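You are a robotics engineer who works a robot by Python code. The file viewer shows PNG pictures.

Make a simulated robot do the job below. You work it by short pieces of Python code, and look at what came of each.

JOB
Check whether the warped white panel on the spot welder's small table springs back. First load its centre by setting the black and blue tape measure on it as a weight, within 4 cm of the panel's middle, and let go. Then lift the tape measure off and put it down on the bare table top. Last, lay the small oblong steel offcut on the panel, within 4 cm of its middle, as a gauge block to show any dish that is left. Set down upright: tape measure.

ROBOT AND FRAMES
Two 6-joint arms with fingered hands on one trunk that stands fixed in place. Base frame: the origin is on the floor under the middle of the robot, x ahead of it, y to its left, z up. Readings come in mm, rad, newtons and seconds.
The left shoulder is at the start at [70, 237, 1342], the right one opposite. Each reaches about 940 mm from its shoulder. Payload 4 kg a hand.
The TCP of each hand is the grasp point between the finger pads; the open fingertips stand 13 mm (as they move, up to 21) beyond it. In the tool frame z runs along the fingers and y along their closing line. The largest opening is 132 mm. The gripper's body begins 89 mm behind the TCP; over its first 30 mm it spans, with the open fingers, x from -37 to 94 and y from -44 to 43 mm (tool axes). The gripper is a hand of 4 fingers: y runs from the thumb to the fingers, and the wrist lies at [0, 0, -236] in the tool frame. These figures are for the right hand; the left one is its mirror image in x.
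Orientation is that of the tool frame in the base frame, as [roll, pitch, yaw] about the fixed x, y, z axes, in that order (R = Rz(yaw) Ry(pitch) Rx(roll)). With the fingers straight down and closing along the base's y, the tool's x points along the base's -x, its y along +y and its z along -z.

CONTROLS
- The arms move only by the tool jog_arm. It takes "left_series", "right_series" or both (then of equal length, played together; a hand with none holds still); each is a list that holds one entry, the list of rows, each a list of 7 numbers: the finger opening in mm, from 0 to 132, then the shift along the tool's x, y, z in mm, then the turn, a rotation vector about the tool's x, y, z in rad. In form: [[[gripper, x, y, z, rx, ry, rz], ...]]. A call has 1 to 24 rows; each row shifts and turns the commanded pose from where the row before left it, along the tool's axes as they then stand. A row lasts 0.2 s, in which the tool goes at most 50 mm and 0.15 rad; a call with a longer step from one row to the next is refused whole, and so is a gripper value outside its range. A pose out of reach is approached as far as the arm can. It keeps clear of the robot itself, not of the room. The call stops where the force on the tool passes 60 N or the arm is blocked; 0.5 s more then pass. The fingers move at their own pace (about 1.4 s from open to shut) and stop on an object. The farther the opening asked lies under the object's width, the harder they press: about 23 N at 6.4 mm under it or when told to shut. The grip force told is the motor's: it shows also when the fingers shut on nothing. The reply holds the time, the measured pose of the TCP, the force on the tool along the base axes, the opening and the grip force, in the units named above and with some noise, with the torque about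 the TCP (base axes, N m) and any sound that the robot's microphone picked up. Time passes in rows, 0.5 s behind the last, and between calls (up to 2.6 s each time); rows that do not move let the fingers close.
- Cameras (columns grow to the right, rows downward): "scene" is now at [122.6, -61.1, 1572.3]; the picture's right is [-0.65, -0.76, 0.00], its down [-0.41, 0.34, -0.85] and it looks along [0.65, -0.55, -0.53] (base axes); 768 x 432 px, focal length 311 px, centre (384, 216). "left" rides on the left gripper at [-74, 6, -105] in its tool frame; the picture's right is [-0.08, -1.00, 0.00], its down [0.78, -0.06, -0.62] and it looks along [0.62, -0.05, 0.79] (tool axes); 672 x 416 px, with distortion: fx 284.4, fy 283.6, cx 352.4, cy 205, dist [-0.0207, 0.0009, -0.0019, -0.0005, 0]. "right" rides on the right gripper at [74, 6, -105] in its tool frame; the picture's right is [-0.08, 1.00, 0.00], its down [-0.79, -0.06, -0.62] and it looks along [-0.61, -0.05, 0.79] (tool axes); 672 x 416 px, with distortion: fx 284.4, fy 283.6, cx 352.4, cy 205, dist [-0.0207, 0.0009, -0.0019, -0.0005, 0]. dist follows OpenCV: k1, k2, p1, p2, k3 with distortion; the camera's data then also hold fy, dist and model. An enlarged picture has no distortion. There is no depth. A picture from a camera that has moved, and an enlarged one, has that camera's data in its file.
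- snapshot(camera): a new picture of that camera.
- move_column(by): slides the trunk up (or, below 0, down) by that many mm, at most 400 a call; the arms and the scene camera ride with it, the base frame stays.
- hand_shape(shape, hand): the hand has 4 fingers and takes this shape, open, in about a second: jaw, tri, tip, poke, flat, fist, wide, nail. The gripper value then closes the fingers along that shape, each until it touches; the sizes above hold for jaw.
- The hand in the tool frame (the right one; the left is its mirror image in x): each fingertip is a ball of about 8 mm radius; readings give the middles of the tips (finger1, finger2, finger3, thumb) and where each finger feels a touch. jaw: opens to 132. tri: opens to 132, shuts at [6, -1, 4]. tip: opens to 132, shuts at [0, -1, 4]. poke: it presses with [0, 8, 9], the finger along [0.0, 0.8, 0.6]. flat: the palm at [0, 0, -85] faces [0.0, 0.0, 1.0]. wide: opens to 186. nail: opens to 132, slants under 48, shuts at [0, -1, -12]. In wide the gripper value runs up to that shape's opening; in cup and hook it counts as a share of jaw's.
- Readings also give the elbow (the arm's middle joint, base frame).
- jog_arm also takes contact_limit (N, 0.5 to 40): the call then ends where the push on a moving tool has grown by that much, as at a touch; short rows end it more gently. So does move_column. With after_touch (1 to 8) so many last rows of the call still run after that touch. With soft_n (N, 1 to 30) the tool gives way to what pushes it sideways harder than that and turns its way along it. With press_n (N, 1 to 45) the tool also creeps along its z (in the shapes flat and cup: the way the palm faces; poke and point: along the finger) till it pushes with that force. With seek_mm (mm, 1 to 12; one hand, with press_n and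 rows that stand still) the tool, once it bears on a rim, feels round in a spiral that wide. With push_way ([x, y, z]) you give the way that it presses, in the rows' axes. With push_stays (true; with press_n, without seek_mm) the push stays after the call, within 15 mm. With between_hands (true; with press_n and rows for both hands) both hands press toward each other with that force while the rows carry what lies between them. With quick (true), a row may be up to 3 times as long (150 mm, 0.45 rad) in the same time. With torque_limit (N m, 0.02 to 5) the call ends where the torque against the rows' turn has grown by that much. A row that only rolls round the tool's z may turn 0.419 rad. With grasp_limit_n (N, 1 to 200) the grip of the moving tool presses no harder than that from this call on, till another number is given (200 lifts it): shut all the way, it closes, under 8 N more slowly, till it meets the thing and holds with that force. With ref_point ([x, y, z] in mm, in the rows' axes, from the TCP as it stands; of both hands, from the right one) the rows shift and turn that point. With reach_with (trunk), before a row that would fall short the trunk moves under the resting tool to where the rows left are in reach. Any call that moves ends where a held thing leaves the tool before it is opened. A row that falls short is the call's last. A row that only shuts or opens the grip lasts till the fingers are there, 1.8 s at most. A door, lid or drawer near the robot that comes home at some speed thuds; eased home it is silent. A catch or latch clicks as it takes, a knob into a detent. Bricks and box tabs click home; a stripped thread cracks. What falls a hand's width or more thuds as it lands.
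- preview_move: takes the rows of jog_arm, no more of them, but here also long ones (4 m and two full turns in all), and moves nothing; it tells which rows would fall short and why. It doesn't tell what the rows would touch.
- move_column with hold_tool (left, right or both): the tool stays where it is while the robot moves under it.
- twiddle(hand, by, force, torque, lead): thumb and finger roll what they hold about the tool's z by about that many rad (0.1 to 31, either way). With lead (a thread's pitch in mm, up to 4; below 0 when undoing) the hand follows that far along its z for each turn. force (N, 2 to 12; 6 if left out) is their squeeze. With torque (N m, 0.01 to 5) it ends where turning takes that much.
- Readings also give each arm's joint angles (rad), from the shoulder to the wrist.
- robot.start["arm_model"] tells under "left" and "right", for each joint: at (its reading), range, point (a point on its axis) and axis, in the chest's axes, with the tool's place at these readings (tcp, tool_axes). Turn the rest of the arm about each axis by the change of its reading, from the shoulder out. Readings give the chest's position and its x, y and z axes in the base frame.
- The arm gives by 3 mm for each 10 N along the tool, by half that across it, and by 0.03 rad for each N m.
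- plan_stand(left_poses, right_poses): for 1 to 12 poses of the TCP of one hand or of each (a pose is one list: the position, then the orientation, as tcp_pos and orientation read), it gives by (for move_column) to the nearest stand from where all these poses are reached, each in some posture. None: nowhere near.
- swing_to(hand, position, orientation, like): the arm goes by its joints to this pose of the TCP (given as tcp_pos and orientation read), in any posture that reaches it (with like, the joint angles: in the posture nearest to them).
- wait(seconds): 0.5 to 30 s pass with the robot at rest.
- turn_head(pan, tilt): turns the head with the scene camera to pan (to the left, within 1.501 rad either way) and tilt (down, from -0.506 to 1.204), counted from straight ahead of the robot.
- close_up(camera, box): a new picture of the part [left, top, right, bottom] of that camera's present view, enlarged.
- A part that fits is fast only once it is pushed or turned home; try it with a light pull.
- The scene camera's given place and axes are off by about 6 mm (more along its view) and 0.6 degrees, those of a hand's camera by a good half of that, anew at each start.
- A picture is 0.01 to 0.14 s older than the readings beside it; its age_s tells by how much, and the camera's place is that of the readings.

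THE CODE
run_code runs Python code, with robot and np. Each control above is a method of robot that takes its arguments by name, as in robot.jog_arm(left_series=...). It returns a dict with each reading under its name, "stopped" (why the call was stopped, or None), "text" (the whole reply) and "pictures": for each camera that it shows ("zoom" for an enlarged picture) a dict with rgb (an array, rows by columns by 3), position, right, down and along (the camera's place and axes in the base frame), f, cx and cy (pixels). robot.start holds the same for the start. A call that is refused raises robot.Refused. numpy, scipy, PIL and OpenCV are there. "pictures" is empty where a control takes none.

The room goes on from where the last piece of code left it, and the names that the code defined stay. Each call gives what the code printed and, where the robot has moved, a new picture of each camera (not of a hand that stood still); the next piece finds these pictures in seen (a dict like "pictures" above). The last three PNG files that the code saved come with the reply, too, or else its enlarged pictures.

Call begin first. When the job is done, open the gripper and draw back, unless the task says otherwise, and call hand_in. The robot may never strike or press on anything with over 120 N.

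Request:
begin()

```text
The code runs in /workdir/runs/start0.
time_s: 0.0
left_tcp_pos: [699.1, 237.2, 960.3]
left_orientation: [3.141, 0.0, -3.141]
left_ft_force: [1.0, 0.9, 0.5]
left_moment: [-0.02, -0.02, 0.02]
left_finger_gap: 132.0
left_gripper_force: 0.1
left_shape: jaw
left_fingertips: [[-22.8, 73.7, 4.9], [-0.6, 74.2, 5.3], [23.1, 73.9, 4.5], [-0.4, -76.7, 3.3]]
left_joint angles: [0.86, 0.0, 0.0, 0.991, 0.0, -1.852, 1.571]
left_elbow: [359.9, 238.2, 1135.7]
right_tcp_pos: [429.3, -464.3, 1211.2]
right_orientation: [-3.141, 0.0, 3.141]
right_ft_force: [0.4, 0.1, 0.1]
right_moment: [0.02, 0.0, 0.0]
right_finger_gap: 131.7
right_gripper_force: 0.1
right_shape: jaw
right_fingertips: [[23.4, 74.5, 5.0], [0.1, 74.1, 5.1], [-22.8, 73.3, 4.7], [-0.4, -75.0, 3.9]]
right_joint angles: [-0.016, 2.026, 0.0, 1.974, -1.154, 1.382, 1.937]
right_elbow: [103.9, -556.6, 1497.9]
trunk travel left (down, up): [-825.0, 115.0]
chest position: [1.2, -0.8, 1340.8]
chest axes: [[1.0, 0.0001, -0.0003], [-0.0001, 1.0, 0.0001], [0.0003, -0.0001, 1.0]]
head pan, tilt: [-0.702, 0.562]
at 0 s; pictures: scene, right, left
```

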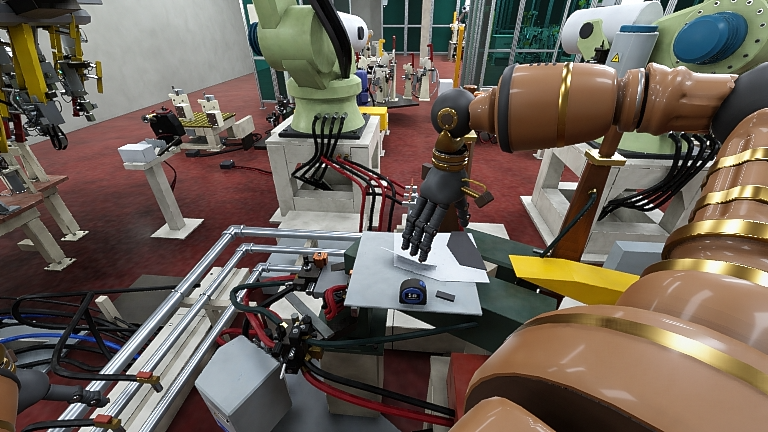

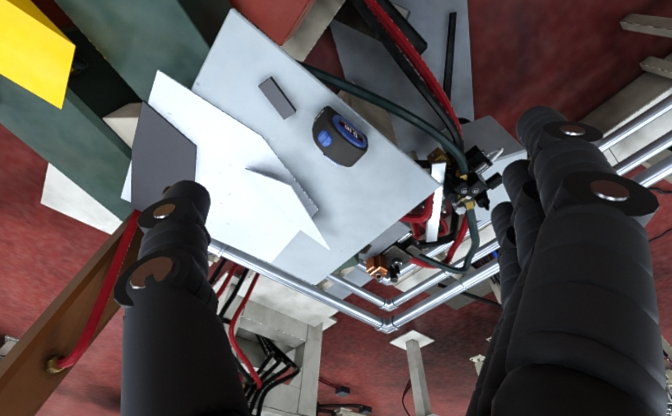

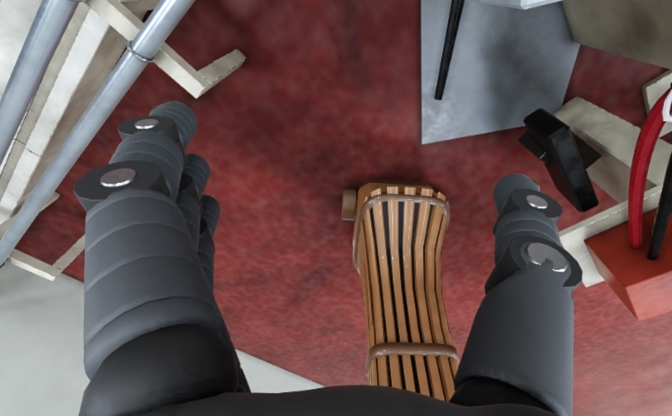

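```python
import numpy as np
from PIL import Image
print(robot.start.keys())
for k,v in robot.start['pictures'].items():
    print(k,{a:b for a,b in v.items() if a!='rgb'})
print(robot.start['arm_model'])
a=robot.close_up(camera='scene',box=[330,210,510,330])
b=robot.close_up(camera='right',box=[110,0,450,300])
for r in (a,b):
    for k,v in r['pictures'].items():
        print(k,v['rgb'].shape,{a:b for a,b in v.items() if a!='rgb'})
```

```text
dict_keys(['stopped', 'text', 'time_s', 'left_tcp_pos', 'left_orientation', 'left_ft_force', 'left_moment', 'left_finger_gap', 'left_gripper_force', 'left_shape', 'left_fingertips', 'left_joint angles', 'left_elbow', 'right_tcp_pos', 'right_orientation', 'right_ft_force', 'right_moment', 'right_finger_gap', 'right_gripper_force', 'right_shape', 'right_fingertips', 'right_joint angles', 'right_elbow', 'trunk travel left (down, up)', 'chest position', 'chest axes', 'head pan, tilt', 'pictures', 'arm_model'])
scene {'position': array([ 122.6,  -61.1, 1572.3]), 'right': array([-6.455e-01, -7.637e-01,  2.000e-04]), 'down': array([-0.4071,  0.3439, -0.8462]), 'along': array([ 0.6462, -0.5463, -0.5329]), 'f': 311.3, 'cx': 384.0, 'cy': 216.0, 'age_s': 0.094}
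right {'position': array([ 355.8, -458.2, 1315.6]), 'right': array([7.77e-02, 9.97e-01, 1.00e-04]), 'down': array([ 0.7853, -0.0613,  0.6161]), 'along': array([ 0.6142, -0.0478, -0.7877]), 'f': 284.4, 'cx': 352.4, 'cy': 205.0, 'fy': 283.6, 'dist': array([-0.0207,  0.0009, -0.0019, -0.0005,  0.    ]), 'model': 'radial', 'age_s': 0.066}
left {'position': array([ 773.7,  242.3, 1065.1]), 'right': array([ 7.77e-02, -9.97e-01, -7.00e-04]), 'down': array([-0.7846, -0.0615,  0.617 ]), 'along': array([-0.6152, -0.0474, -0.7869]), 'f': 284.4, 'cx': 352.4, 'cy': 205.0, 'fy': 283.6, 'dist': array([-0.0207,  0.0009, -0.0019, -0.0005,  0.    ]), 'model': 'radial', 'age_s': 0.084}
{'left': {'at': [0.86062, 0.0, 0.0, 0.99205, -0.00017, -1.85267, 1.57062], 'range': [[-1.15192, 2.96706], [-0.40143, 2.56563], [0.0, 0.0], [0.03491, 2.51327], [-2.86234, 2.86234], [-2.00713, 2.00713], [-3.00197, 3.00197]], 'point': [[69.6, 163.9, 0.3], [69.6, 236.8, 0.3], [151.1, 236.8, -69.8], [361.8, 236.8, -209.6], [475.5, 236.8, -209.2], [698.6, 236.8, -144.5], [698.6, 236.8, -199.5]], 'axis': [[0.0, -1.0, 0.0001], [0.6518, 0.0, 0.7584], [0.0, 0.0, 0.0], [0.0, -1.0, 0.0001], [-0.9604, 0.0, -0.2785], [0.0, -1.0, -0.0001], [-0.0003, -0.0001, 1.0]], 'slides': [False, False, False, False, False, False, False], 'tcp': [698.6, 236.8, -380.9], 'tool_axes': [[-1.0, 0.0001, -0.0003], [0.0001, 1.0, 0.0001], [0.0003, 0.0001, -1.0]]}, 'right': {'at': [-0.01641, 2.0258, 0.0, 1.97327, -1.15384, 1.38248, 1.93679], 'range': [[-1.15192, 2.96706], [-0.40143, 2.56563], [0.0, 0.0], [0.03491, 2.51327], [-2.86234, 2.86234], [-2.00713, 2.00713], [-3.00197, 3.00197]], 'point': [[69.6, -163.7, 0.3], [69.6, -236.6, 0.3], [70.3, -333.2, 47.5], [103.4, -558.6, 157.3], [216.1, -546.0, 149.3], [429.1, -464.2, 105.9], [429.1, -464.2,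 50.9]], 'axis': [[0.0, -1.0, 0.0001], [-0.9999, 0.0, 0.0161], [0.0, 0.0, 0.0], [0.0145, 0.4395, 0.8981], [0.9172, 0.3519, -0.1869], [-0.3582, 0.9336, -0.0001], [0.0004, 0.0, -1.0]], 'slides': [False, False, False, False, False, False, False], 'tcp': [429.2, -464.2, -130.5], 'tool_axes': [[-1.0, -0.0003, -0.0004], [-0.0003, 1.0, 0.0], [0.0004, 0.0, -1.0]]}}
zoom (432, 768, 3) {'position': array([ 122.6,  -61.1, 1572.3]), 'right': array([-6.455e-01, -7.637e-01,  2.000e-04]), 'down': array([-0.4071,  0.3439, -0.8462]), 'along': array([ 0.6462, -0.5463, -0.5329]), 'f': 1120.6, 'cx': 254.4, 'cy': 21.6, 'age_s': 0.094}
zoom (416, 672, 3) {'position': array([ 355.8, -458.2, 1315.6]), 'right': array([7.77e-02, 9.97e-01, 1.00e-04]), 'down': array([ 0.7853, -0.0613,  0.6161]), 'along': array([ 0.6142, -0.0478, -0.7877]), 'f': 385.5, 'cx': 436.8, 'cy': 283.8, 'age_s': 0.066}
at 0 s; pictures: 002_zoom.png, 003_zoom.png
```

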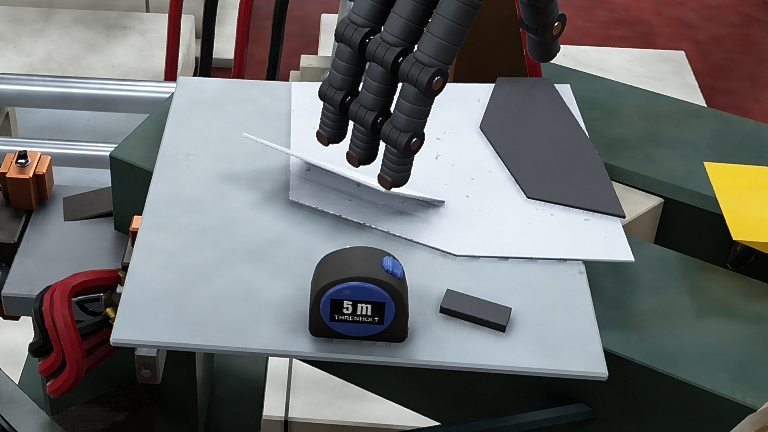

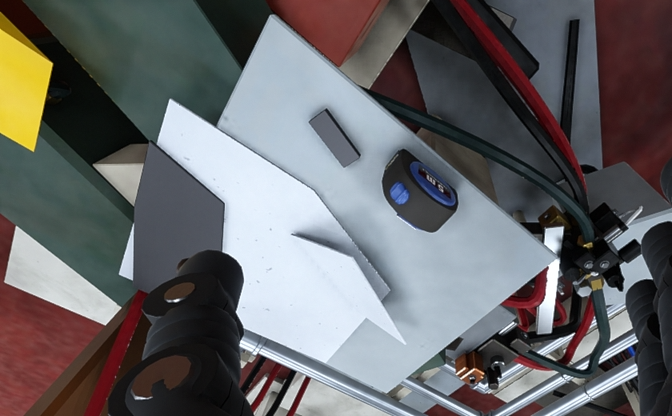

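```python
import cv2
from scipy.spatial.transform import Rotation as Rot
def ray(p,u,v):
    if 'dist' in p and p.get('dist') is not None:
        K=np.array([[p['f'],0,p['cx']],[0,p.get('fy',p['f']),p['cy']],[0,0,1]])
        x,y=cv2.undistortPoints(np.array([[[u,v]]],float),K,np.array(p['dist'],float))[0,0]
    else:
        x=(u-p['cx'])/p['f'];y=(v-p['cy'])/p.get('fy',p['f'])
    d=np.array(p['along'])+x*np.array(p['right'])+y*np.array(p['down'])
    return np.array(p['position'],float),d/np.linalg.norm(d)
def tri(*obs):
    A=np.zeros((3,3));B=np.zeros(3);rs=[]
    for p,u,v in obs:
        o,d=ray(p,u,v);M=np.eye(3)-np.outer(d,d);A+=M;B+=M@o;rs.append((o,M))
    X=np.linalg.solve(A,B)
    return X.round(1),[round(float(np.linalg.norm(M@(X-o))),1) for o,M in rs]
def onz(p,u,v,z):
    o,d=ray(p,u,v);return (o+d*(z-o[2])/d[2]).round(1)
def proj(p,X):
    d=np.array(X,float)-p['position'];x=d@p['right']/(d@p['along']);y=d@p['down']/(d@p['along'])
    if 'dist' in p:
        k1,k2,p1,p2,k3=p['dist'];r2=x*x+y*y;s=1+k1*r2+k2*r2*r2
        x,y=x*s+2*p1*x*y+p2*(r2+2*x*x),y*s+p1*(r2+2*y*y)+2*p2*x*y
    return np.array([p['cx']+p['f']*x,p['cy']+p.get('fy',p['f'])*y]).round(1)
S0=a['pictures']['zoom'];R0=b['pictures']['zoom']
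pts={'table near right':((607,375),(273,14)),'table near left':((111,341),(557,256)),'table far left':((179,77),(387,393)),
'panel near right':((634,260),(169,99)),'panel kink':((457,255),(314,190)),'flap tip':((243,134),(406,344)),'flap root':((444,203),(292,235)),
'dark near':((625,215),(149,141)),'dark2':((527,196),(224,204)),'offcut a':((448,289),(360,155)),'offcut b':((512,307),(326,109)),'blue':((393,265),(399,192))}
for k,(s,r) in pts.items(): print(k,tri((S0,*s),(R0,*r)))
c=robot.close_up(camera='right',box=[200,110,350,260])
d=robot.close_up(camera='scene',box=[380,230,500,300])
```

```text
table near right (array([ 365.4, -584.8,  954.9]), [0.3, 0.3])
table near left (array([ 611. , -341.3,  953.1]), [1.4, 1.4])
table far left (array([ 837.1, -571.1,  958.8]), [0.1, 0.1])
panel near right (array([ 417. , -693.8,  956.3]), [0.3, 0.3])
panel kink (array([ 507.7, -591.8,  958.1]), [0.0, 0.0])
flap tip (array([ 677.8, -518.6, 1011.3]), [0.3, 0.3])
flap root (array([ 555.4, -629.4,  958.2]), [0.8, 0.8])
dark near (array([ 448.1, -725.5,  962.5]), [0.1, 0.1])
dark2 (array([ 513.8, -684.6,  961.7]), [0.0, 0.0])
offcut a (array([ 466. , -531. ,  993.4]), [1.2, 1.2])
offcut b (array([ 426.6, -550.3,  995.1]), [0.0, 0.0])
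blue (array([ 491.3, -499.7, 1017. ]), [1.4, 1.4])
at 0 s; pictures: 004_zoom.png, 005_zoom.png
```

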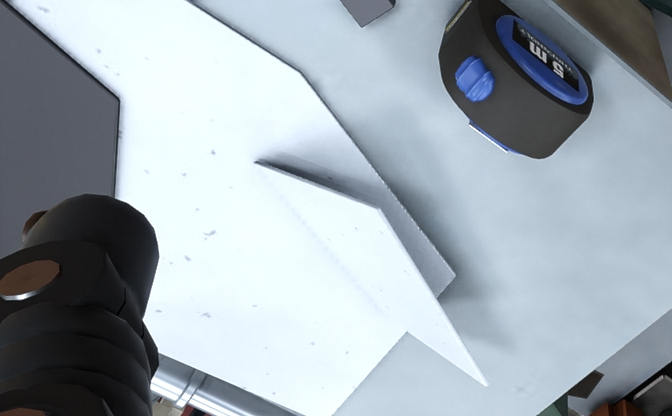

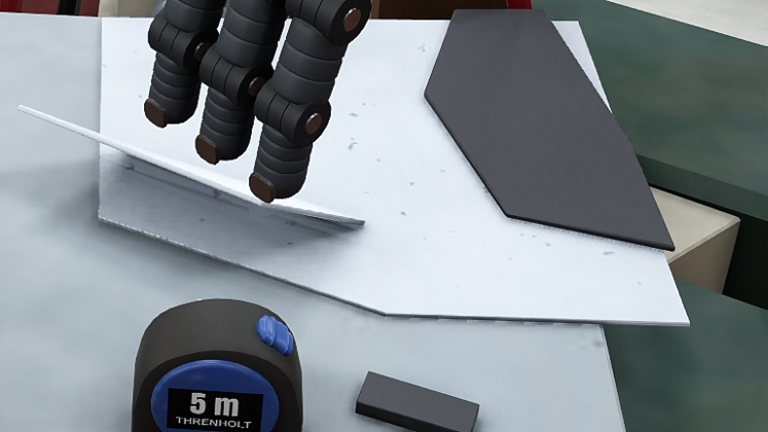

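```python
last=dict(robot.start)
def Rof(o): return Rot.from_euler('xyz',o).as_matrix()
def pose(h='right'):
    return np.array(last[h+'_tcp_pos'],float),Rof(last[h+'_orientation'])
def upd(r):
    global last
    last={**last,**{k:v for k,v in r.items() if k!='pictures'}}
    return r
def Rdown(yaw_deg):
    # yaw 0: tool x=-X, y=+Y
    return Rot.from_euler('z',yaw_deg,degrees=True).as_matrix()@np.diag([-1.,1,-1])
def mkrows(p0,R0_,p1,R1,g,step=30,rstep=0.12,nmin=1):
    p1=np.array(p1,float)
    rv=Rot.from_matrix(R0_.T@R1).as_rotvec()
    n=max(nmin,int(np.ceil(np.linalg.norm(p1-p0)/step)),int(np.ceil(np.linalg.norm(rv)/rstep)))
    rows=[];R=R0_.copy()
    for i in range(n):
        d=R.T@((p1-p0)/n)
        rows.append([float(g)]+[float(x) for x in d]+[float(x) for x in rv/n])
        R=R@Rot.from_rotvec(rv/n).as_matrix()
    return rows
def show(r=None,h='right'):
    r=r or last
    print('t',r.get('time_s'),'stopped',r.get('stopped'),'pos',r[h+'_tcp_pos'],'ori',r[h+'_orientation'],'F',r[h+'_ft_force'],'M',r[h+'_moment'],'gap',r[h+'_finger_gap'],'gf',r[h+'_gripper_force'],'j',r[h+'_joint angles'],'elbow',r[h+'_elbow'])
def go(p1,R1=None,g=132,step=30,rstep=0.12,h='right',check=True,**kw):
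    p0,R0_=pose(h)
    if R1 is None:R1=R0_
    rows=mkrows(p0,R0_,p1,R1,g,step,rstep)
    for i in range(0,len(rows),24):
        r=upd(robot.jog_arm(**{h+'_series':[rows[i:i+24]]},**kw))
        if r['stopped']:break
    show(r,h);return r
def prev(p1,R1=None,g=132,h='right'):
    p0,R0_=pose(h)
    if R1 is None:R1=R0_
    rows=mkrows(p0,R0_,p1,R1,g,60,0.2)
    print(robot.preview_move(**{h+'_series':[rows]})['text'])
for k,s in {'left near':(290,198),'left far':(291,82),'right far':(569,85),'near right':(634,260),'kink':(457,255)}.items(): print(k,onz(S0,*s,957))
for k,s in {'a':(496,78),'b':(548,78),'c':(625,215),'d':(527,196),'e':(480,126)}.items(): print('dark',k,onz(S0,*s,962))
prev([440,-600,1200],Rdown(0))
prev([480,-560,1180],Rdown(45))
prev([580,-660,1050],Rdown(45))
prev([580,-660,1000],Rdown(-45))
prev([580,-660,1000],Rdown(0))
```

```text
left near [ 641.4 -538.1  957. ]
left far [ 764.1 -649.   957. ]
right far [ 590.9 -846.5  957. ]
near right [ 416.9 -692.8  957. ]
kink [ 508.5 -592.8  957. ]
dark a [ 638.6 -796.8  962. ]
dark b [ 606.9 -834.4  962. ]
dark c [ 448.4 -725.9  962. ]
dark d [ 513.7 -684.3  962. ]
dark e [ 599.8 -727.6  962. ]
every row is in reach
right fingertips at the last pose, as now bent (base frame): [[417.0, -526.0, 1195.0], [440.0, -526.0, 1195.0], [463.0, -526.0, 1195.0], [441.0, -675.0, 1196.0]]
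every row is in reach
right fingertips at the last pose, as now bent (base frame): [[412.0, -524.0, 1175.0], [428.0, -508.0, 1175.0], [444.0, -491.0, 1175.0], [534.0, -613.0, 1176.0]]
every row is in reach
right fingertips at the last pose, as now bent (base frame): [[512.0, -624.0, 1045.0], [528.0, -607.0, 1045.0], [544.0, -591.0, 1045.0], [634.0, -713.0, 1046.0]]
right hand would fall short: row 6 (row 6: joint 1 at its end (1 is at the shoulder); short by 19.0 mm and 0.052 rad; another posture of the arm reaches the last pose; with reach_with the robot looks for a place from which the rows are in reach)
right fingertips at the last pose, as now bent (base frame): [[617.0, -591.0, 995.0], [633.0, -607.0, 995.0], [649.0, -624.0, 995.0], [528.0, -713.0, 996.0]]
right hand would fall short: row 6 (row 6: joint 1 at its end (1 is at the shoulder); short by 19.0 mm and 0.0 rad; another posture of the arm reaches the last pose; with reach_with the robot looks for a place from which the rows are in reach)
right fingertips at the last pose, as now bent (base frame): [[557.0, -586.0, 995.0], [580.0, -586.0, 995.0], [603.0, -586.0, 995.0], [580.0, -735.0, 996.0]]
at 0 s; pictures: scene
```

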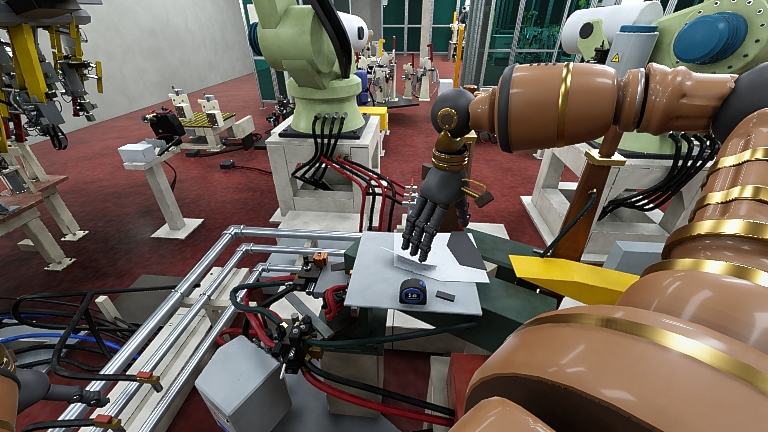

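```python
r=go([500,-620,1210],Rdown(0))
V1=robot.snapshot(camera='right')['pictures']['right']
z1=robot.close_up(camera='right',box=[190,0,560,260])['pictures']['zoom']
```

```text
t 1.8 stopped None pos [499.2, -617.4, 1210.0] ori [3.141, -0.002, 3.141] F [0.2, -0.2, 1.0] M [0.01, 0.0, 0.01] gap 131.7 gf 0.1 j [-0.379, 2.161, 0.0, 1.363, -0.923, 1.314, 1.391] elbow [172.8, -533.8, 1515.0]
at 2 s; pictures: scene, right, 014_zoom.png
```

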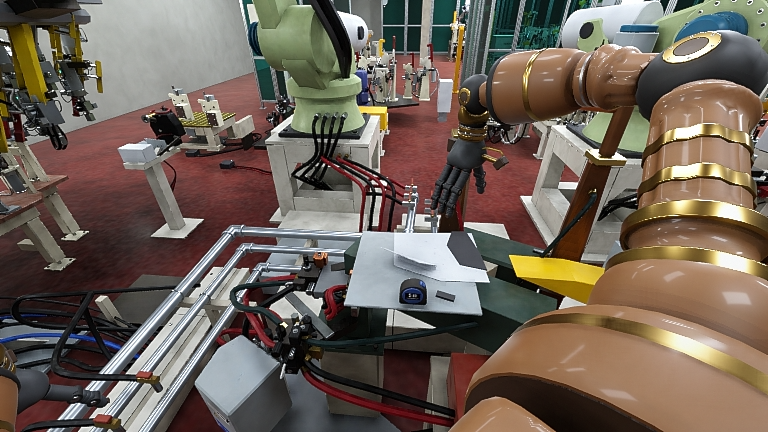

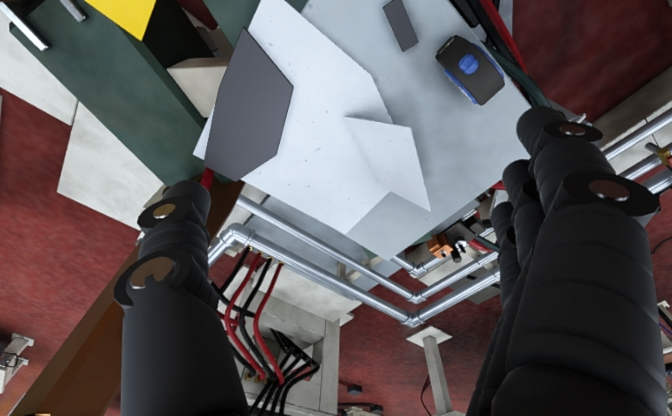

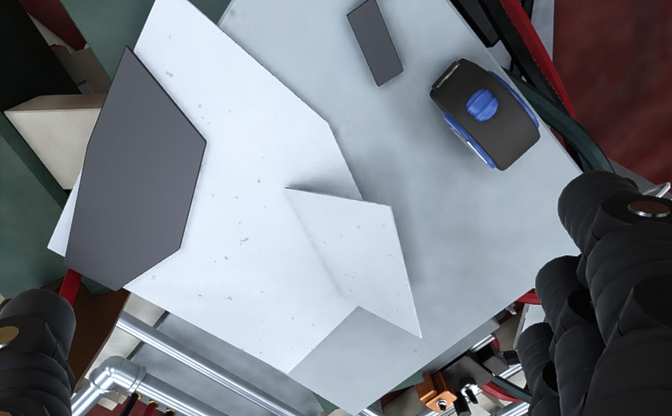

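```python
S1=robot.close_up(camera='scene',box=[340,222,500,312])['pictures']['zoom']
def ortho(p,z,x0=350,x1=860,y0=-900,y1=-320,s=2,name=None,marks=()):
    # image: right = -y, up=+x
    W=int((y1-y0)*s);H=int((x1-x0)*s)
    uu,vv=np.meshgrid(np.arange(W),np.arange(H))
    X=np.stack([x1-vv/s,y1-uu/s,np.full(uu.shape,z,float)],-1)
    d=X-p['position'];zz=d@p['along'];x=d@p['right']/zz;y=d@p['down']/zz
    if 'dist' in p:
        k1,k2,p1,p2,k3=p['dist'];r2=x*x+y*y;q=1+k1*r2+k2*r2*r2
        x,y=x*q+2*p1*x*y+p2*(r2+2*x*x),y*q+p1*(r2+2*y*y)+2*p2*x*y
    im=cv2.remap(np.ascontiguousarray(p['rgb']),(p['cx']+p['f']*x).astype('f4'),(p['cy']+p.get('fy',p['f'])*y).astype('f4'),cv2.INTER_CUBIC)
    g=50 if s<3 else 20
    for gx in range(int(np.ceil(x0/g))*g,int(x1),g):
        v=int((x1-gx)*s);cv2.line(im,(0,v),(12,v),(255,255,0),1);cv2.putText(im,str(gx),(14,v+4),0,0.4,(255,255,0),1)
        for gy in range(int(np.ceil(y0/g))*g,int(y1),g):
            cv2.circle(im,(int((y1-gy)*s),v),1,(255,0,0),-1)
    for gy in range(int(np.ceil(y0/g))*g,int(y1),g):
        u=int((y1-gy)*s);cv2.putText(im,str(gy),(u-18,14),0,0.4,(255,255,0),1)
    for m in marks: cv2.drawMarker(im,(int((y1-m[1])*s),int((x1-m[0])*s)),(0,200,0),0,14,1)
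    if name: Image.fromarray(im).save(name)
    return im
Image.fromarray(S1['rgb']).resize((1536,864),Image.LANCZOS).save('s1.png')
ortho(S1,957,name='o1.png',s=1.8);ortho(V1,957,name='o2.png',s=1.8);
```

```text
at 2 s; pictures: s1.png, o1.png, o2.png
```

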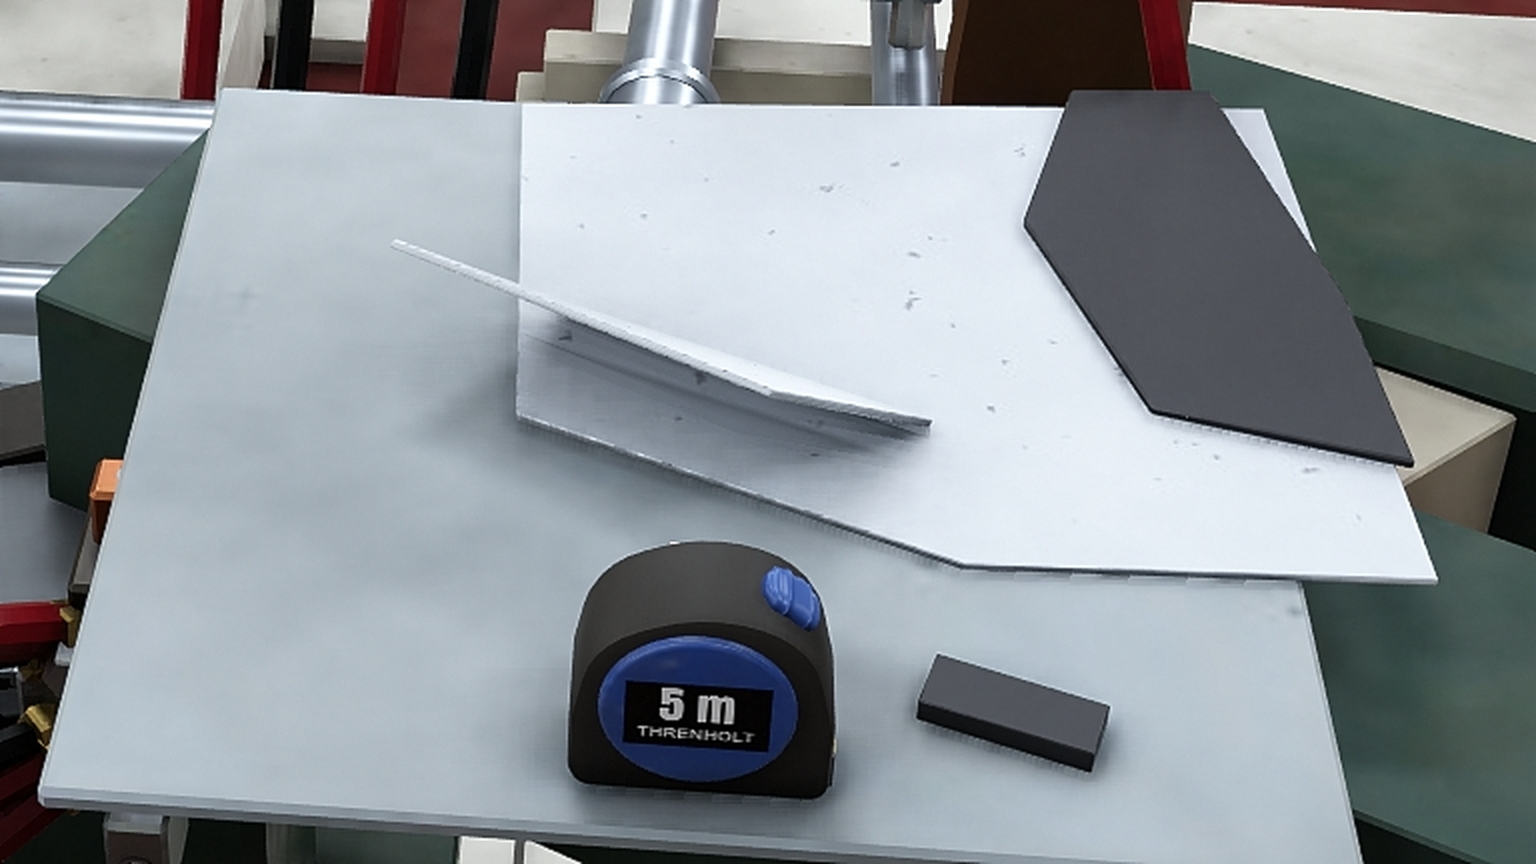

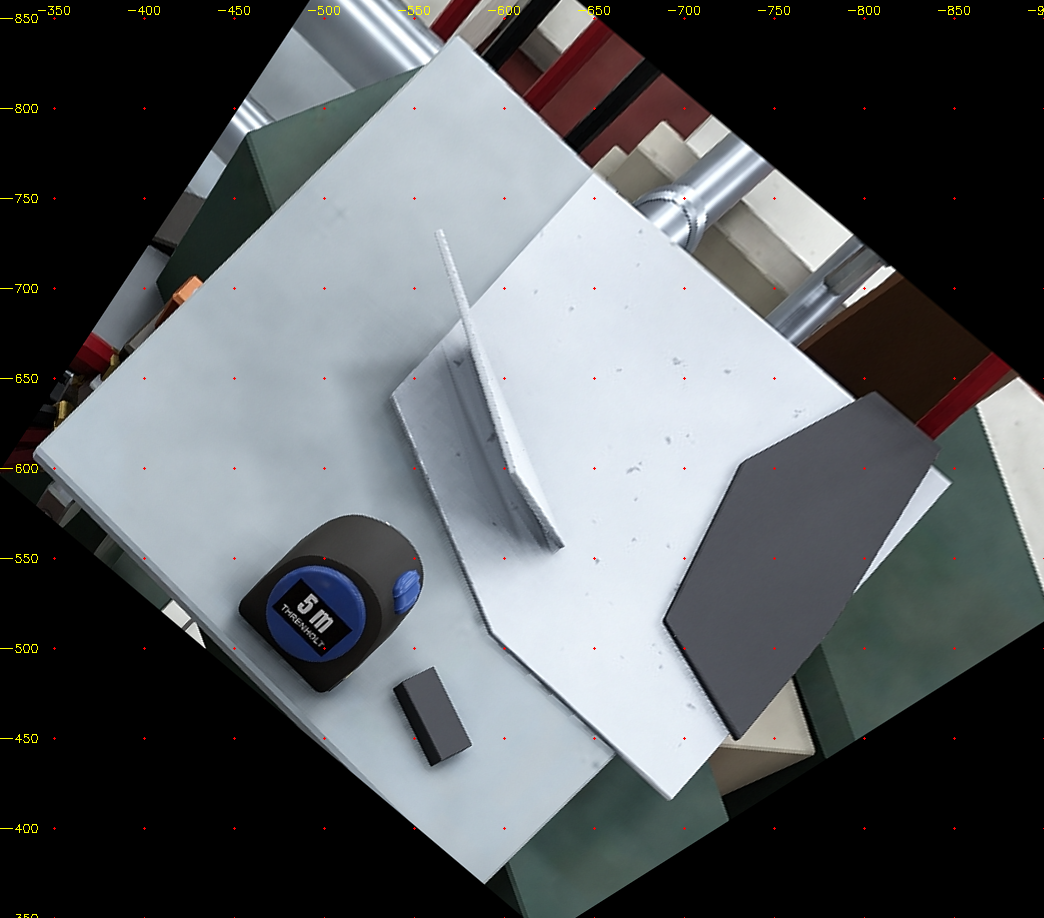

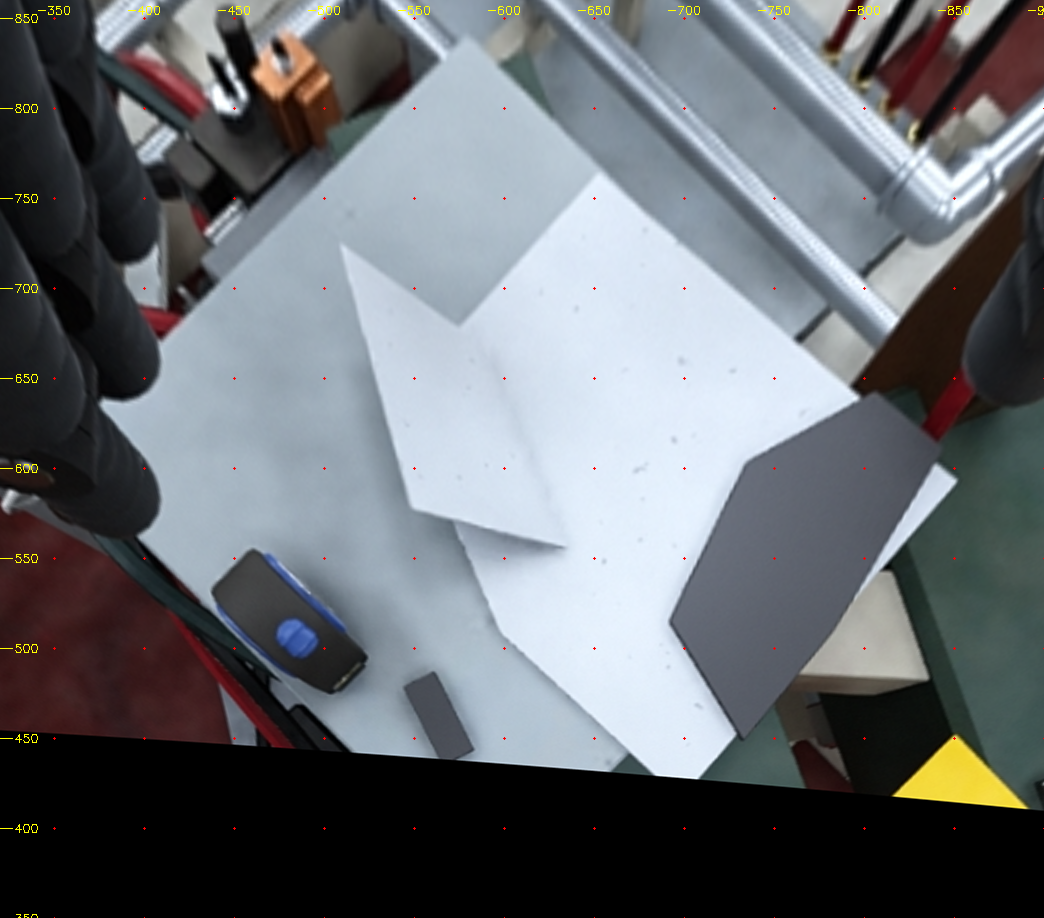

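```python
def s1(u,v): return (S1,(u+0.5)/2-0.5,(v+0.5)/2-0.5)
print('offcut',tri(s1(938,655),(z1,402,70)),tri(s1(917,702),(z1,403,70)))
print('offcut corners z1',[onz(z1,u,v,964) for u,v in [(347,14),(378,86),(402,71)]])
print('offcut corners S1',[onz(*s1(u,v),964) for u,v in [(938,655),(1109,706),(1093,753),(917,702)]])
print('offcut bottom S1',[onz(*s1(u,v),955) for u,v in [(1091,771),(917,720)]])
print('tape bottom',[onz(*s1(u,v),955) for u,v in [(575,783),(826,798)]])
print('blue',tri(s1(792,595),(z1,482,105),(R0,399,192)))
print('flap corner',tri(s1(770,393),(z1,391,206),(R0,353,257)))
print('flap tip',tri(s1(393,243),(z1,422,338),(R0,406,344)))
print('flap root',tri(s1(930,422),(z1,286,187),(R0,292,235)))
print('B',tri(s1(522,103),(z1,288,374),(R0,328,362)))
print('C',tri(s1(1265,109),(z1,48,247),(R0,119,274)))
print('E',tri(s1(962,565),(z1,329,123),(R0,314,190)))
P=np.array([[641,-538],[764,-650],[591,-849],[417,-693],[508,-593]],float)
x,y=P.T;x1,y1=np.roll(x,-1),np.roll(y,-1);cr=x*y1-x1*y
print('centroid',((x+x1)*cr).sum()/3/cr.sum(),((y+y1)*cr).sum()/3/cr.sum())
def P6(p,yaw): return list(map(float,p))+[float(t) for t in Rot.from_matrix(Rdown(yaw)).as_euler('xyz')]
print(robot.plan_stand(right_poses=[P6([510,-487,990],40),P6([594,-670,990],20),P6([455,-557,960],20),P6([594,-670,962],20)])['text'])
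prev([510,-487,990],Rdown(40));prev([455,-557,960],Rdown(20));prev([594,-670,962],Rdown(20))
```

```text
offcut (array([ 477.6, -546.9,  974. ]), [1.7, 1.7]) (array([ 480.1, -543. ,  956.8]), [1.4, 1.4])
offcut corners z1 [array([ 443.1, -583. ,  964. ]), array([ 486.2, -561.8,  964. ]), array([ 478.2, -545.6,  964. ])]
offcut corners S1 [array([ 485.2, -554.6,  964. ]), array([ 442.6, -575.8,  964. ]), array([ 434.7, -559.3,  964. ]), array([ 477.3, -537.1,  964. ])]
offcut bottom S1 [array([ 435.6, -561.2,  955. ]), array([ 478.1, -539.1,  955. ])]
tape bottom [array([ 522.1, -452.3,  955. ]), array([ 475.1, -499.9,  955. ])]
blue (array([ 494. , -502.4, 1010.8]), [2.0, 1.4, 1.9])
flap corner (array([ 555.7, -555.9, 1010.3]), [1.2, 1.1, 1.9])
flap tip (array([ 683. , -521.5, 1006.5]), [1.1, 1.2, 2.0])
flap root (array([ 557. , -632.5,  955.6]), [0.9, 1.4, 2.0])
B (array([ 767.1, -649.4,  954.3]), [2.4, 2.4, 4.5])
C (array([ 595.3, -852.9,  952.3]), [1.5, 0.3, 1.7])
E (array([ 510.8, -595.6,  952.2]), [1.0, 0.9, 1.5])
centroid 592.1245872128025 -681.6169013343621
by: None
every row is in reach
right fingertips at the last pose, as now bent (base frame): [[446.0, -447.0, 985.0], [464.0, -432.0, 985.0], [481.0, -418.0, 985.0], [560.0, -546.0, 986.0]]
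every row is in reach
right fingertips at the last pose, as now bent (base frame): [[410.0, -498.0, 955.0], [431.0, -490.0, 955.0], [453.0, -482.0, 955.0], [483.0, -630.0, 956.0]]
right hand would fall short: row 4, 5 (row 4: joint 1 at its end (1 is at the shoulder); short by 13.0 mm and 0.017 rad; another posture of the arm reaches the last pose; with reach_with the robot looks for a place from which the rows are in reach)
right fingertips at the last pose, as now bent (base frame): [[549.0, -610.0, 957.0], [571.0, -602.0, 957.0], [592.0, -594.0, 957.0], [622.0, -742.0, 958.0]]
at 2 s; pictures: scene
```

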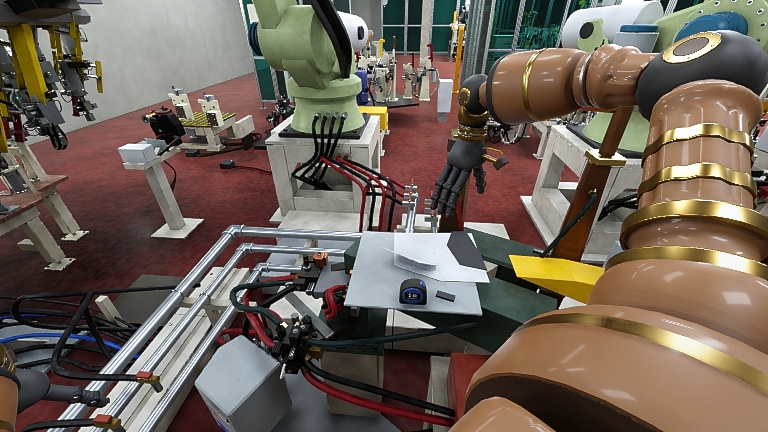

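```python
for p,yw in [([510,-487,990],40),([594,-670,990],20),([455,-557,960],20),([594,-670,962],20),([594,-670,990],40),([594,-670,990],0)]:
    r=robot.plan_stand(right_poses=[P6(p,yw)]);print(p,yw,r['text'])
AM=robot.start['arm_model']['right']
def fk(q,chest=None):
    chest=np.array(last['chest position'] if chest is None else chest,float)
    R=np.eye(3);t=np.zeros(3);pts=[]
    for i in range(7):
        ax=np.array(AM['axis'][i]);pt=np.array(AM['point'][i])
        pts.append(R@pt+t+chest)
        if np.linalg.norm(ax)<0.5: continue
        Ri=Rot.from_rotvec(ax/np.linalg.norm(ax)*(q[i]-AM['at'][i])).as_matrix()
        ti=pt-Ri@pt
        t=R@ti+t;R=R@Ri
    return R@np.array(AM['tcp'])+t+chest,R@np.array(AM['tool_axes']).T,pts
print(fk(last['right_joint angles'])[:2],last['right_tcp_pos'],last['chest position'])
from scipy.optimize import least_squares
idx=[0,1,3,4,5,6]
def ik(p,R,q0,chest=None):
    lo=np.array([AM['range'][i][0] for i in idx]);hi=np.array([AM['range'][i][1] for i in idx])
    def f(x):
        q=np.zeros(7);q[idx]=x
        pp,RR,_=fk(q,chest)
        return np.r_[pp-p,200*Rot.from_matrix(RR.T@R).as_rotvec()]
    s=least_squares(f,np.clip(np.array(q0)[idx],lo+1e-3,hi-1e-3),bounds=(lo,hi))
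    q=np.zeros(7);q[idx]=s.x
    return q.round(2),round(float(np.linalg.norm(s.fun)),1),fk(q,chest)[2][3].round()
for dz in (0,-50,-100,-150,-200):
    print('dz',dz)
    for p,yw in [([510,-487,990],40),([594,-670,990],20),([455,-557,960],20),([594,-670,962],20),([594,-670,1120],20)]:
        print('  ',p,yw,ik(np.array(p),Rdown(yw),last['right_joint angles'],[1,-1,1341+dz]))
```

```text
[510, -487, 990] 40 by: 0.0
[594, -670, 990] 20 by: None
[455, -557, 960] 20 by: 0.0
[594, -670, 962] 20 by: None
[594, -670, 990] 40 by: None
[594, -670, 990] 0 by: None
(array([ 498.76774638, -618.82076264, 1209.59268854]), array([[-9.99999204e-01, -1.14051126e-03, -7.36205701e-04],
       [-1.14175252e-03,  9.99997969e-01,  1.68756077e-03],
       [ 7.34279524e-04,  1.68851972e-03, -9.99998385e-01]])) [499.2, -617.4, 1210.0] [1.2, -0.9, 1340.8]
dz 0
   [510, -487, 990] 40 (array([-0.86,  2.37,  0.  ,  1.66, -0.85,  0.65,  0.98]), 0.0, array([ 286., -487., 1486.]))
   [594, -670, 990] 20 (array([-1.15,  2.35,  0.  ,  0.97, -0.37,  0.84,  0.7 ]), 27.7, array([ 313., -493., 1415.]))
   [455, -557, 960] 20 (array([-0.79,  2.06,  0.  ,  1.65, -1.16,  0.75,  1.33]), 0.0, array([ 212., -554., 1438.]))
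   [594, -670, 962] 20 (array([-1.15,  2.33,  0.  ,  1.04, -0.41,  0.74,  0.73]), 39.2, array([ 309., -498., 1413.]))
   [594, -670, 1120] 20 (array([-1.09,  2.4 ,  0.  ,  0.7 , -0.33,  1.25,  0.65]), 0.0, array([ 320., -480., 1435.]))
dz -50
   [510, -487, 990] 40 (array([-0.72,  2.34,  0.  ,  1.7 , -0.9 ,  0.77,  1.01]), 0.0, array([ 257., -496., 1458.]))
   [594, -670, 990] 20 (array([-1.15,  2.38,  0.  ,  0.84, -0.33,  1.03,  0.66]), 11.3, array([ 319., -486., 1368.]))
   [455, -557, 960] 20 (array([-0.58,  1.96,  0.  ,  1.7 , -1.27,  0.95,  1.37]), 0.0, array([ 171., -570., 1388.]))
   [594, -670, 962] 20 (array([-1.15,  2.36,  0.  ,  0.91, -0.35,  0.92,  0.68]), 19.9, array([ 316., -490., 1366.]))
   [594, -670, 1120] 20 (array([-1.02,  2.41,  0.  ,  0.67, -0.37,  1.35,  0.65]), 0.0, array([ 314., -477., 1404.]))
dz -100
   [510, -487, 990] 40 (array([-0.59,  2.32,  0.  ,  1.71, -0.9 ,  0.89,  1.01]), 0.0, array([ 232., -500., 1427.]))
   [594, -670, 990] 20 (array([-1.15,  2.4 ,  0.  ,  0.7 , -0.3 ,  1.21,  0.63]), 0.0, array([ 325., -480., 1321.]))
   [455, -557, 960] 20 (array([-0.38,  1.88,  0.  ,  1.73, -1.33,  1.15,  1.39]), 0.0, array([ 140., -579., 1330.]))
   [594, -670, 962] 20 (array([-1.15,  2.39,  0.  ,  0.78, -0.31,  1.11,  0.65]), 5.7, array([ 322., -483., 1319.]))
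   [594, -670, 1120] 20 (array([-0.99,  2.43,  0.  ,  0.58, -0.37,  1.46,  0.64]), 0.0, array([ 314., -472., 1365.]))
dz -150
   [510, -487, 990] 40 (array([-0.48,  2.32,  0.  ,  1.71, -0.88,  1.  ,  0.99]), 0.0, array([ 211., -499., 1394.]))
   [594, -670, 990] 20 (array([-1.06,  2.4 ,  0.  ,  0.69, -0.35,  1.29,  0.65]), 0.0, array([ 317., -479., 1293.]))
   [455, -557, 960] 20 (array([-0.23,  1.85,  0.  ,  1.74, -1.33,  1.3 ,  1.39]), 0.0, array([ 124., -582., 1281.]))
   [594, -670, 962] 20 (array([-1.11,  2.4 ,  0.  ,  0.7 , -0.33,  1.24,  0.64]), 0.0, array([ 321., -480., 1281.]))
   [594, -670, 1120] 20 (array([-1.02,  2.46,  0.  ,  0.39, -0.34,  1.62,  0.6 ]), 0.0, array([ 324., -464., 1310.]))
dz -200
   [510, -487, 990] 40 (array([-0.39,  2.35,  0.  ,  1.69, -0.83,  1.1 ,  0.96]), 0.0, array([ 195., -493., 1362.]))
   [594, -670, 990] 20 (array([-1.  ,  2.42,  0.  ,  0.64, -0.37,  1.39,  0.65]), 0.0, array([ 313., -476., 1259.]))
   [455, -557, 960] 20 (array([-0.13,  1.89,  0.  ,  1.73, -1.27,  1.39,  1.37]), 0.0, array([ 117., -578., 1249.]))
   [594, -670, 962] 20 (array([-1.03,  2.41,  0.  ,  0.67, -0.36,  1.33,  0.65]), 0.0, array([ 315., -478., 1251.]))
   [594, -670, 1120] 20 (array([-1.07,  2.49,  0.  ,  0.18, -0.31,  1.77,  0.56]), 6.2, array([ 335., -456., 1251.]))
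at 2 s; pictures: scene
```

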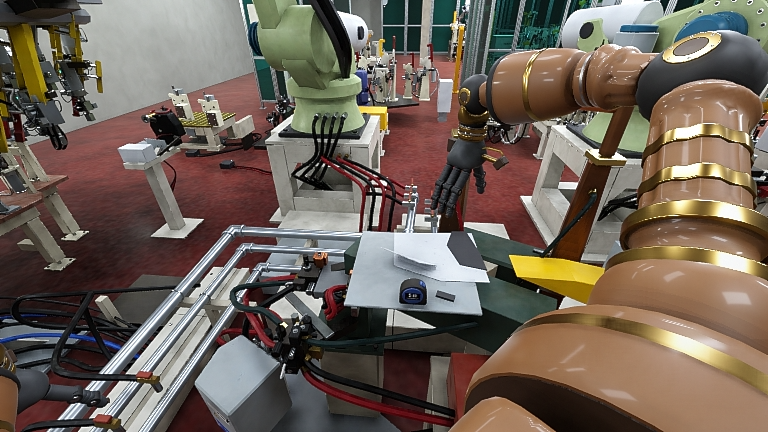

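```python
print('yellow',tri((S0,704,162),(R0,52,62)),tri((S0,704,162),(R0,32,149)))
r=go([512,-492,1170],Rdown(45))
V2=robot.snapshot(camera='right')['pictures']['right']
r=upd(robot.move_column(by=-170,hold_tool='both'));print(r['text'])
```

```text
yellow (array([ 369.5, -648.1, 1105.2]), [3.8, 3.8]) (array([ 449.5, -848.1,  951.2]), [0.1, 0.1])
t 4.3 stopped None pos [514.8, -494.8, 1171.5] ori [-3.142, -0.003, -2.356] F [0.3, -0.5, 0.2] M [-0.01, 0.03, 0.02] gap 131.7 gf 0.0 j [-0.435, 2.335, 0.0, 1.667, -0.845, 1.072, 0.866] elbow [199.9, -493.8, 1555.4]
time_s: 6.1
left_tcp_pos: [698.8, 237.1, 960.3]
left_orientation: [3.141, 0.0, -3.141]
left_ft_force: [0.1, -0.4, -0.1]
left_moment: [0.0, -0.02, -0.02]
left_finger_gap: 132.0
left_gripper_force: 0.1
left_shape: jaw
left_fingertips: [[-22.8, 73.7, 4.9], [-0.6, 74.2, 5.3], [23.1, 73.9, 4.5], [-0.4, -76.7, 3.3]]
left_joint angles: [0.923, 0.0, 0.0, 1.072, 0.0, -1.995, 1.571]
left_elbow: [376.9, 236.3, 1084.3]
left hand out of reach, approached as far as the arm can: row 1
right_tcp_pos: [514.8, -494.6, 1171.8]
right_orientation: [-3.142, -0.001, -2.356]
right_ft_force: [-0.9, -0.2, -0.2]
right_moment: [-0.01, -0.04, -0.03]
right_finger_gap: 131.7
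right_gripper_force: 0.0
right_shape: jaw
right_fingertips: [[23.4, 74.5, 5.0], [0.1, 74.1, 5.1], [-22.8, 73.3, 4.7], [-0.4, -75.0, 3.9]]
right_joint angles: [-0.34, 2.386, 0.0, 1.614, -0.77, 1.199, 0.819]
right_elbow: [186.1, -482.4, 1512.0]
trunk travel left (down, up): [-756.0, 184.0]
chest position: [0.7, -1.0, 1277.0]
chest axes: [[1.0, 0.0001, -0.0003], [-0.0001, 1.0, 0.0001], [0.0003, -0.0001, 1.0]]
head pan, tilt: [-0.702, 0.562]
at 6 s; pictures: scene, right
```

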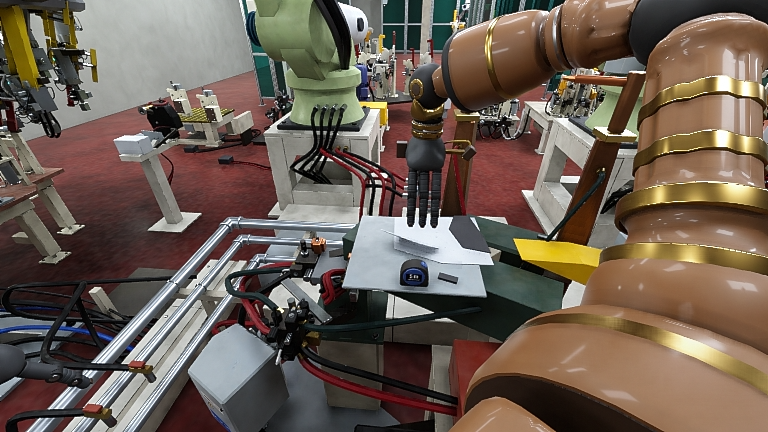

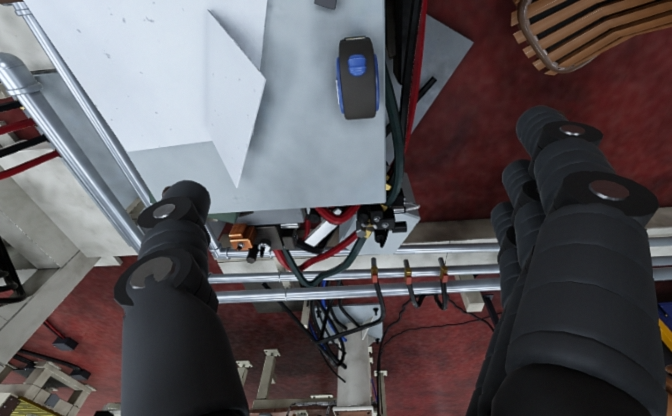

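```python
L=robot.snapshot(camera='left')['pictures']['left']
print([proj(L,[699+dx,237+dy,840]) for dx in(-30,30) for dy in (-85,85)])
r=upd(robot.move_column(by=-100,hold_tool='right'));print(r['text'])
def go(p1,R1=None,g=132,step=30,rstep=0.12,h='right',settle=2,**kw):
    p0,R0_=pose(h)
    if R1 is None:R1=R0_
    rows=mkrows(p0,R0_,p1,R1,g,step,rstep)+[[float(g),0,0,0,0,0,0]]*settle
    for i in range(0,len(rows),24):
        r=upd(robot.jog_arm(**{h+'_series':[rows[i:i+24]]},**kw))
        if r['stopped']:break
    show(r,h)
    ex=[l for l in r['text'].split('\n') if not l.startswith(('left_','right_','time_s','trunk','chest','head'))]
    if ex:print(ex)
    return r
```

```text
[array([446.9, 145.8]), array([247.9, 131.3]), array([469.5,  72. ]), array([235.7,  51.9])]
time_s: 8.3
left_tcp_pos: [699.2, 236.5, 860.7]
left_orientation: [3.141, 0.0, -3.141]
left_ft_force: [-0.7, -0.1, 0.3]
left_moment: [0.0, 0.02, 0.07]
left_finger_gap: 132.0
left_gripper_force: 0.1
left_shape: jaw
left_fingertips: [[-22.8, 73.7, 4.9], [-0.6, 74.2, 5.3], [23.1, 73.9, 4.5], [-0.4, -76.7, 3.3]]
left_joint angles: [0.923, 0.0, 0.0, 1.073, 0.0, -1.997, 1.571]
left_elbow: [374.5, 238.3, 985.1]
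right_tcp_pos: [514.4, -494.6, 1171.2]
right_orientation: [-3.142, -0.003, -2.356]
right_ft_force: [-0.1, 0.0, 0.1]
right_moment: [0.0, -0.01, -0.01]
right_finger_gap: 131.7
right_gripper_force: 0.1
right_shape: jaw
right_fingertips: [[23.4, 74.5, 5.0], [0.1, 74.1, 5.1], [-22.8, 73.3, 4.7], [-0.4, -75.0, 3.9]]
right_joint angles: [-0.262, 2.492, 0.0, 1.466, -0.637, 1.393, 0.721]
right_elbow: [172.3, -453.1, 1444.4]
trunk travel left (down, up): [-656.0, 284.0]
chest position: [-0.7, -0.8, 1175.8]
chest axes: [[1.0, 0.0001, -0.0004], [-0.0001, 1.0, 0.0002], [0.0004, -0.0002, 1.0]]
head pan, tilt: [-0.702, 0.562]
at 8 s; pictures: scene, left
```

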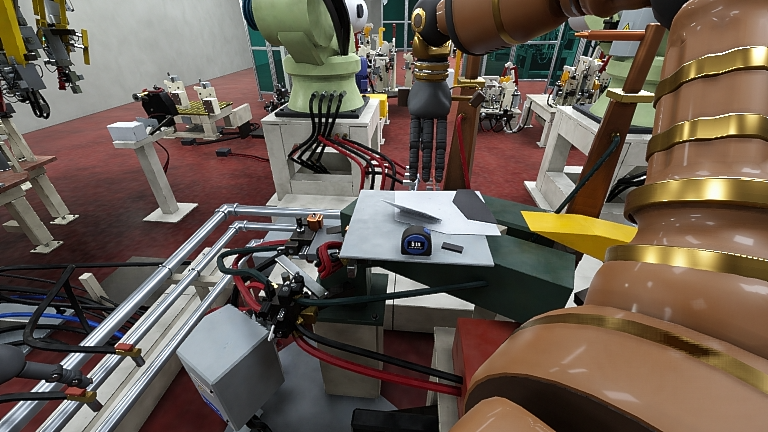

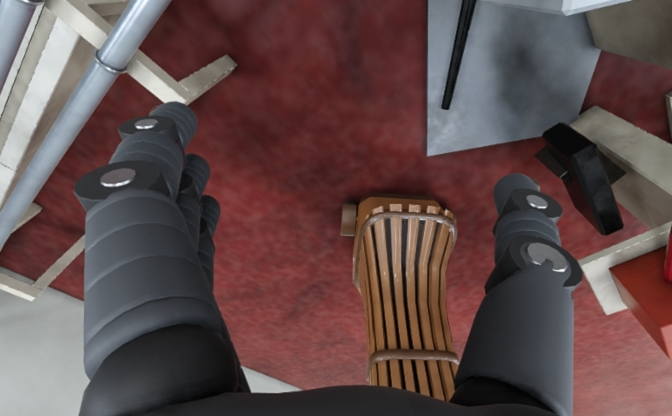

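```python
T1=robot.close_up(camera='right',box=[280,0,440,140])['pictures']['zoom']
r=go([475,-528,1085],Rdown(45))
T2=robot.close_up(camera='right',box=[230,60,470,260])['pictures']['zoom']
```

```text
t 10.6 stopped None pos [472.8, -529.8, 1083.4] ori [-3.14, 0.003, -2.354] F [-0.1, 0.1, -0.2] M [-0.01, -0.04, -0.03] gap 131.7 gf 0.1 j [-0.155, 2.182, 0.0, 1.663, -0.974, 1.36, 0.862] elbow [134.7, -531.3, 1377.4]
["right joints allow a turn about the tool's z of: [2.094, -3.84]"]
at 11 s; pictures: scene, right, 036_zoom.png, 038_zoom.png
```

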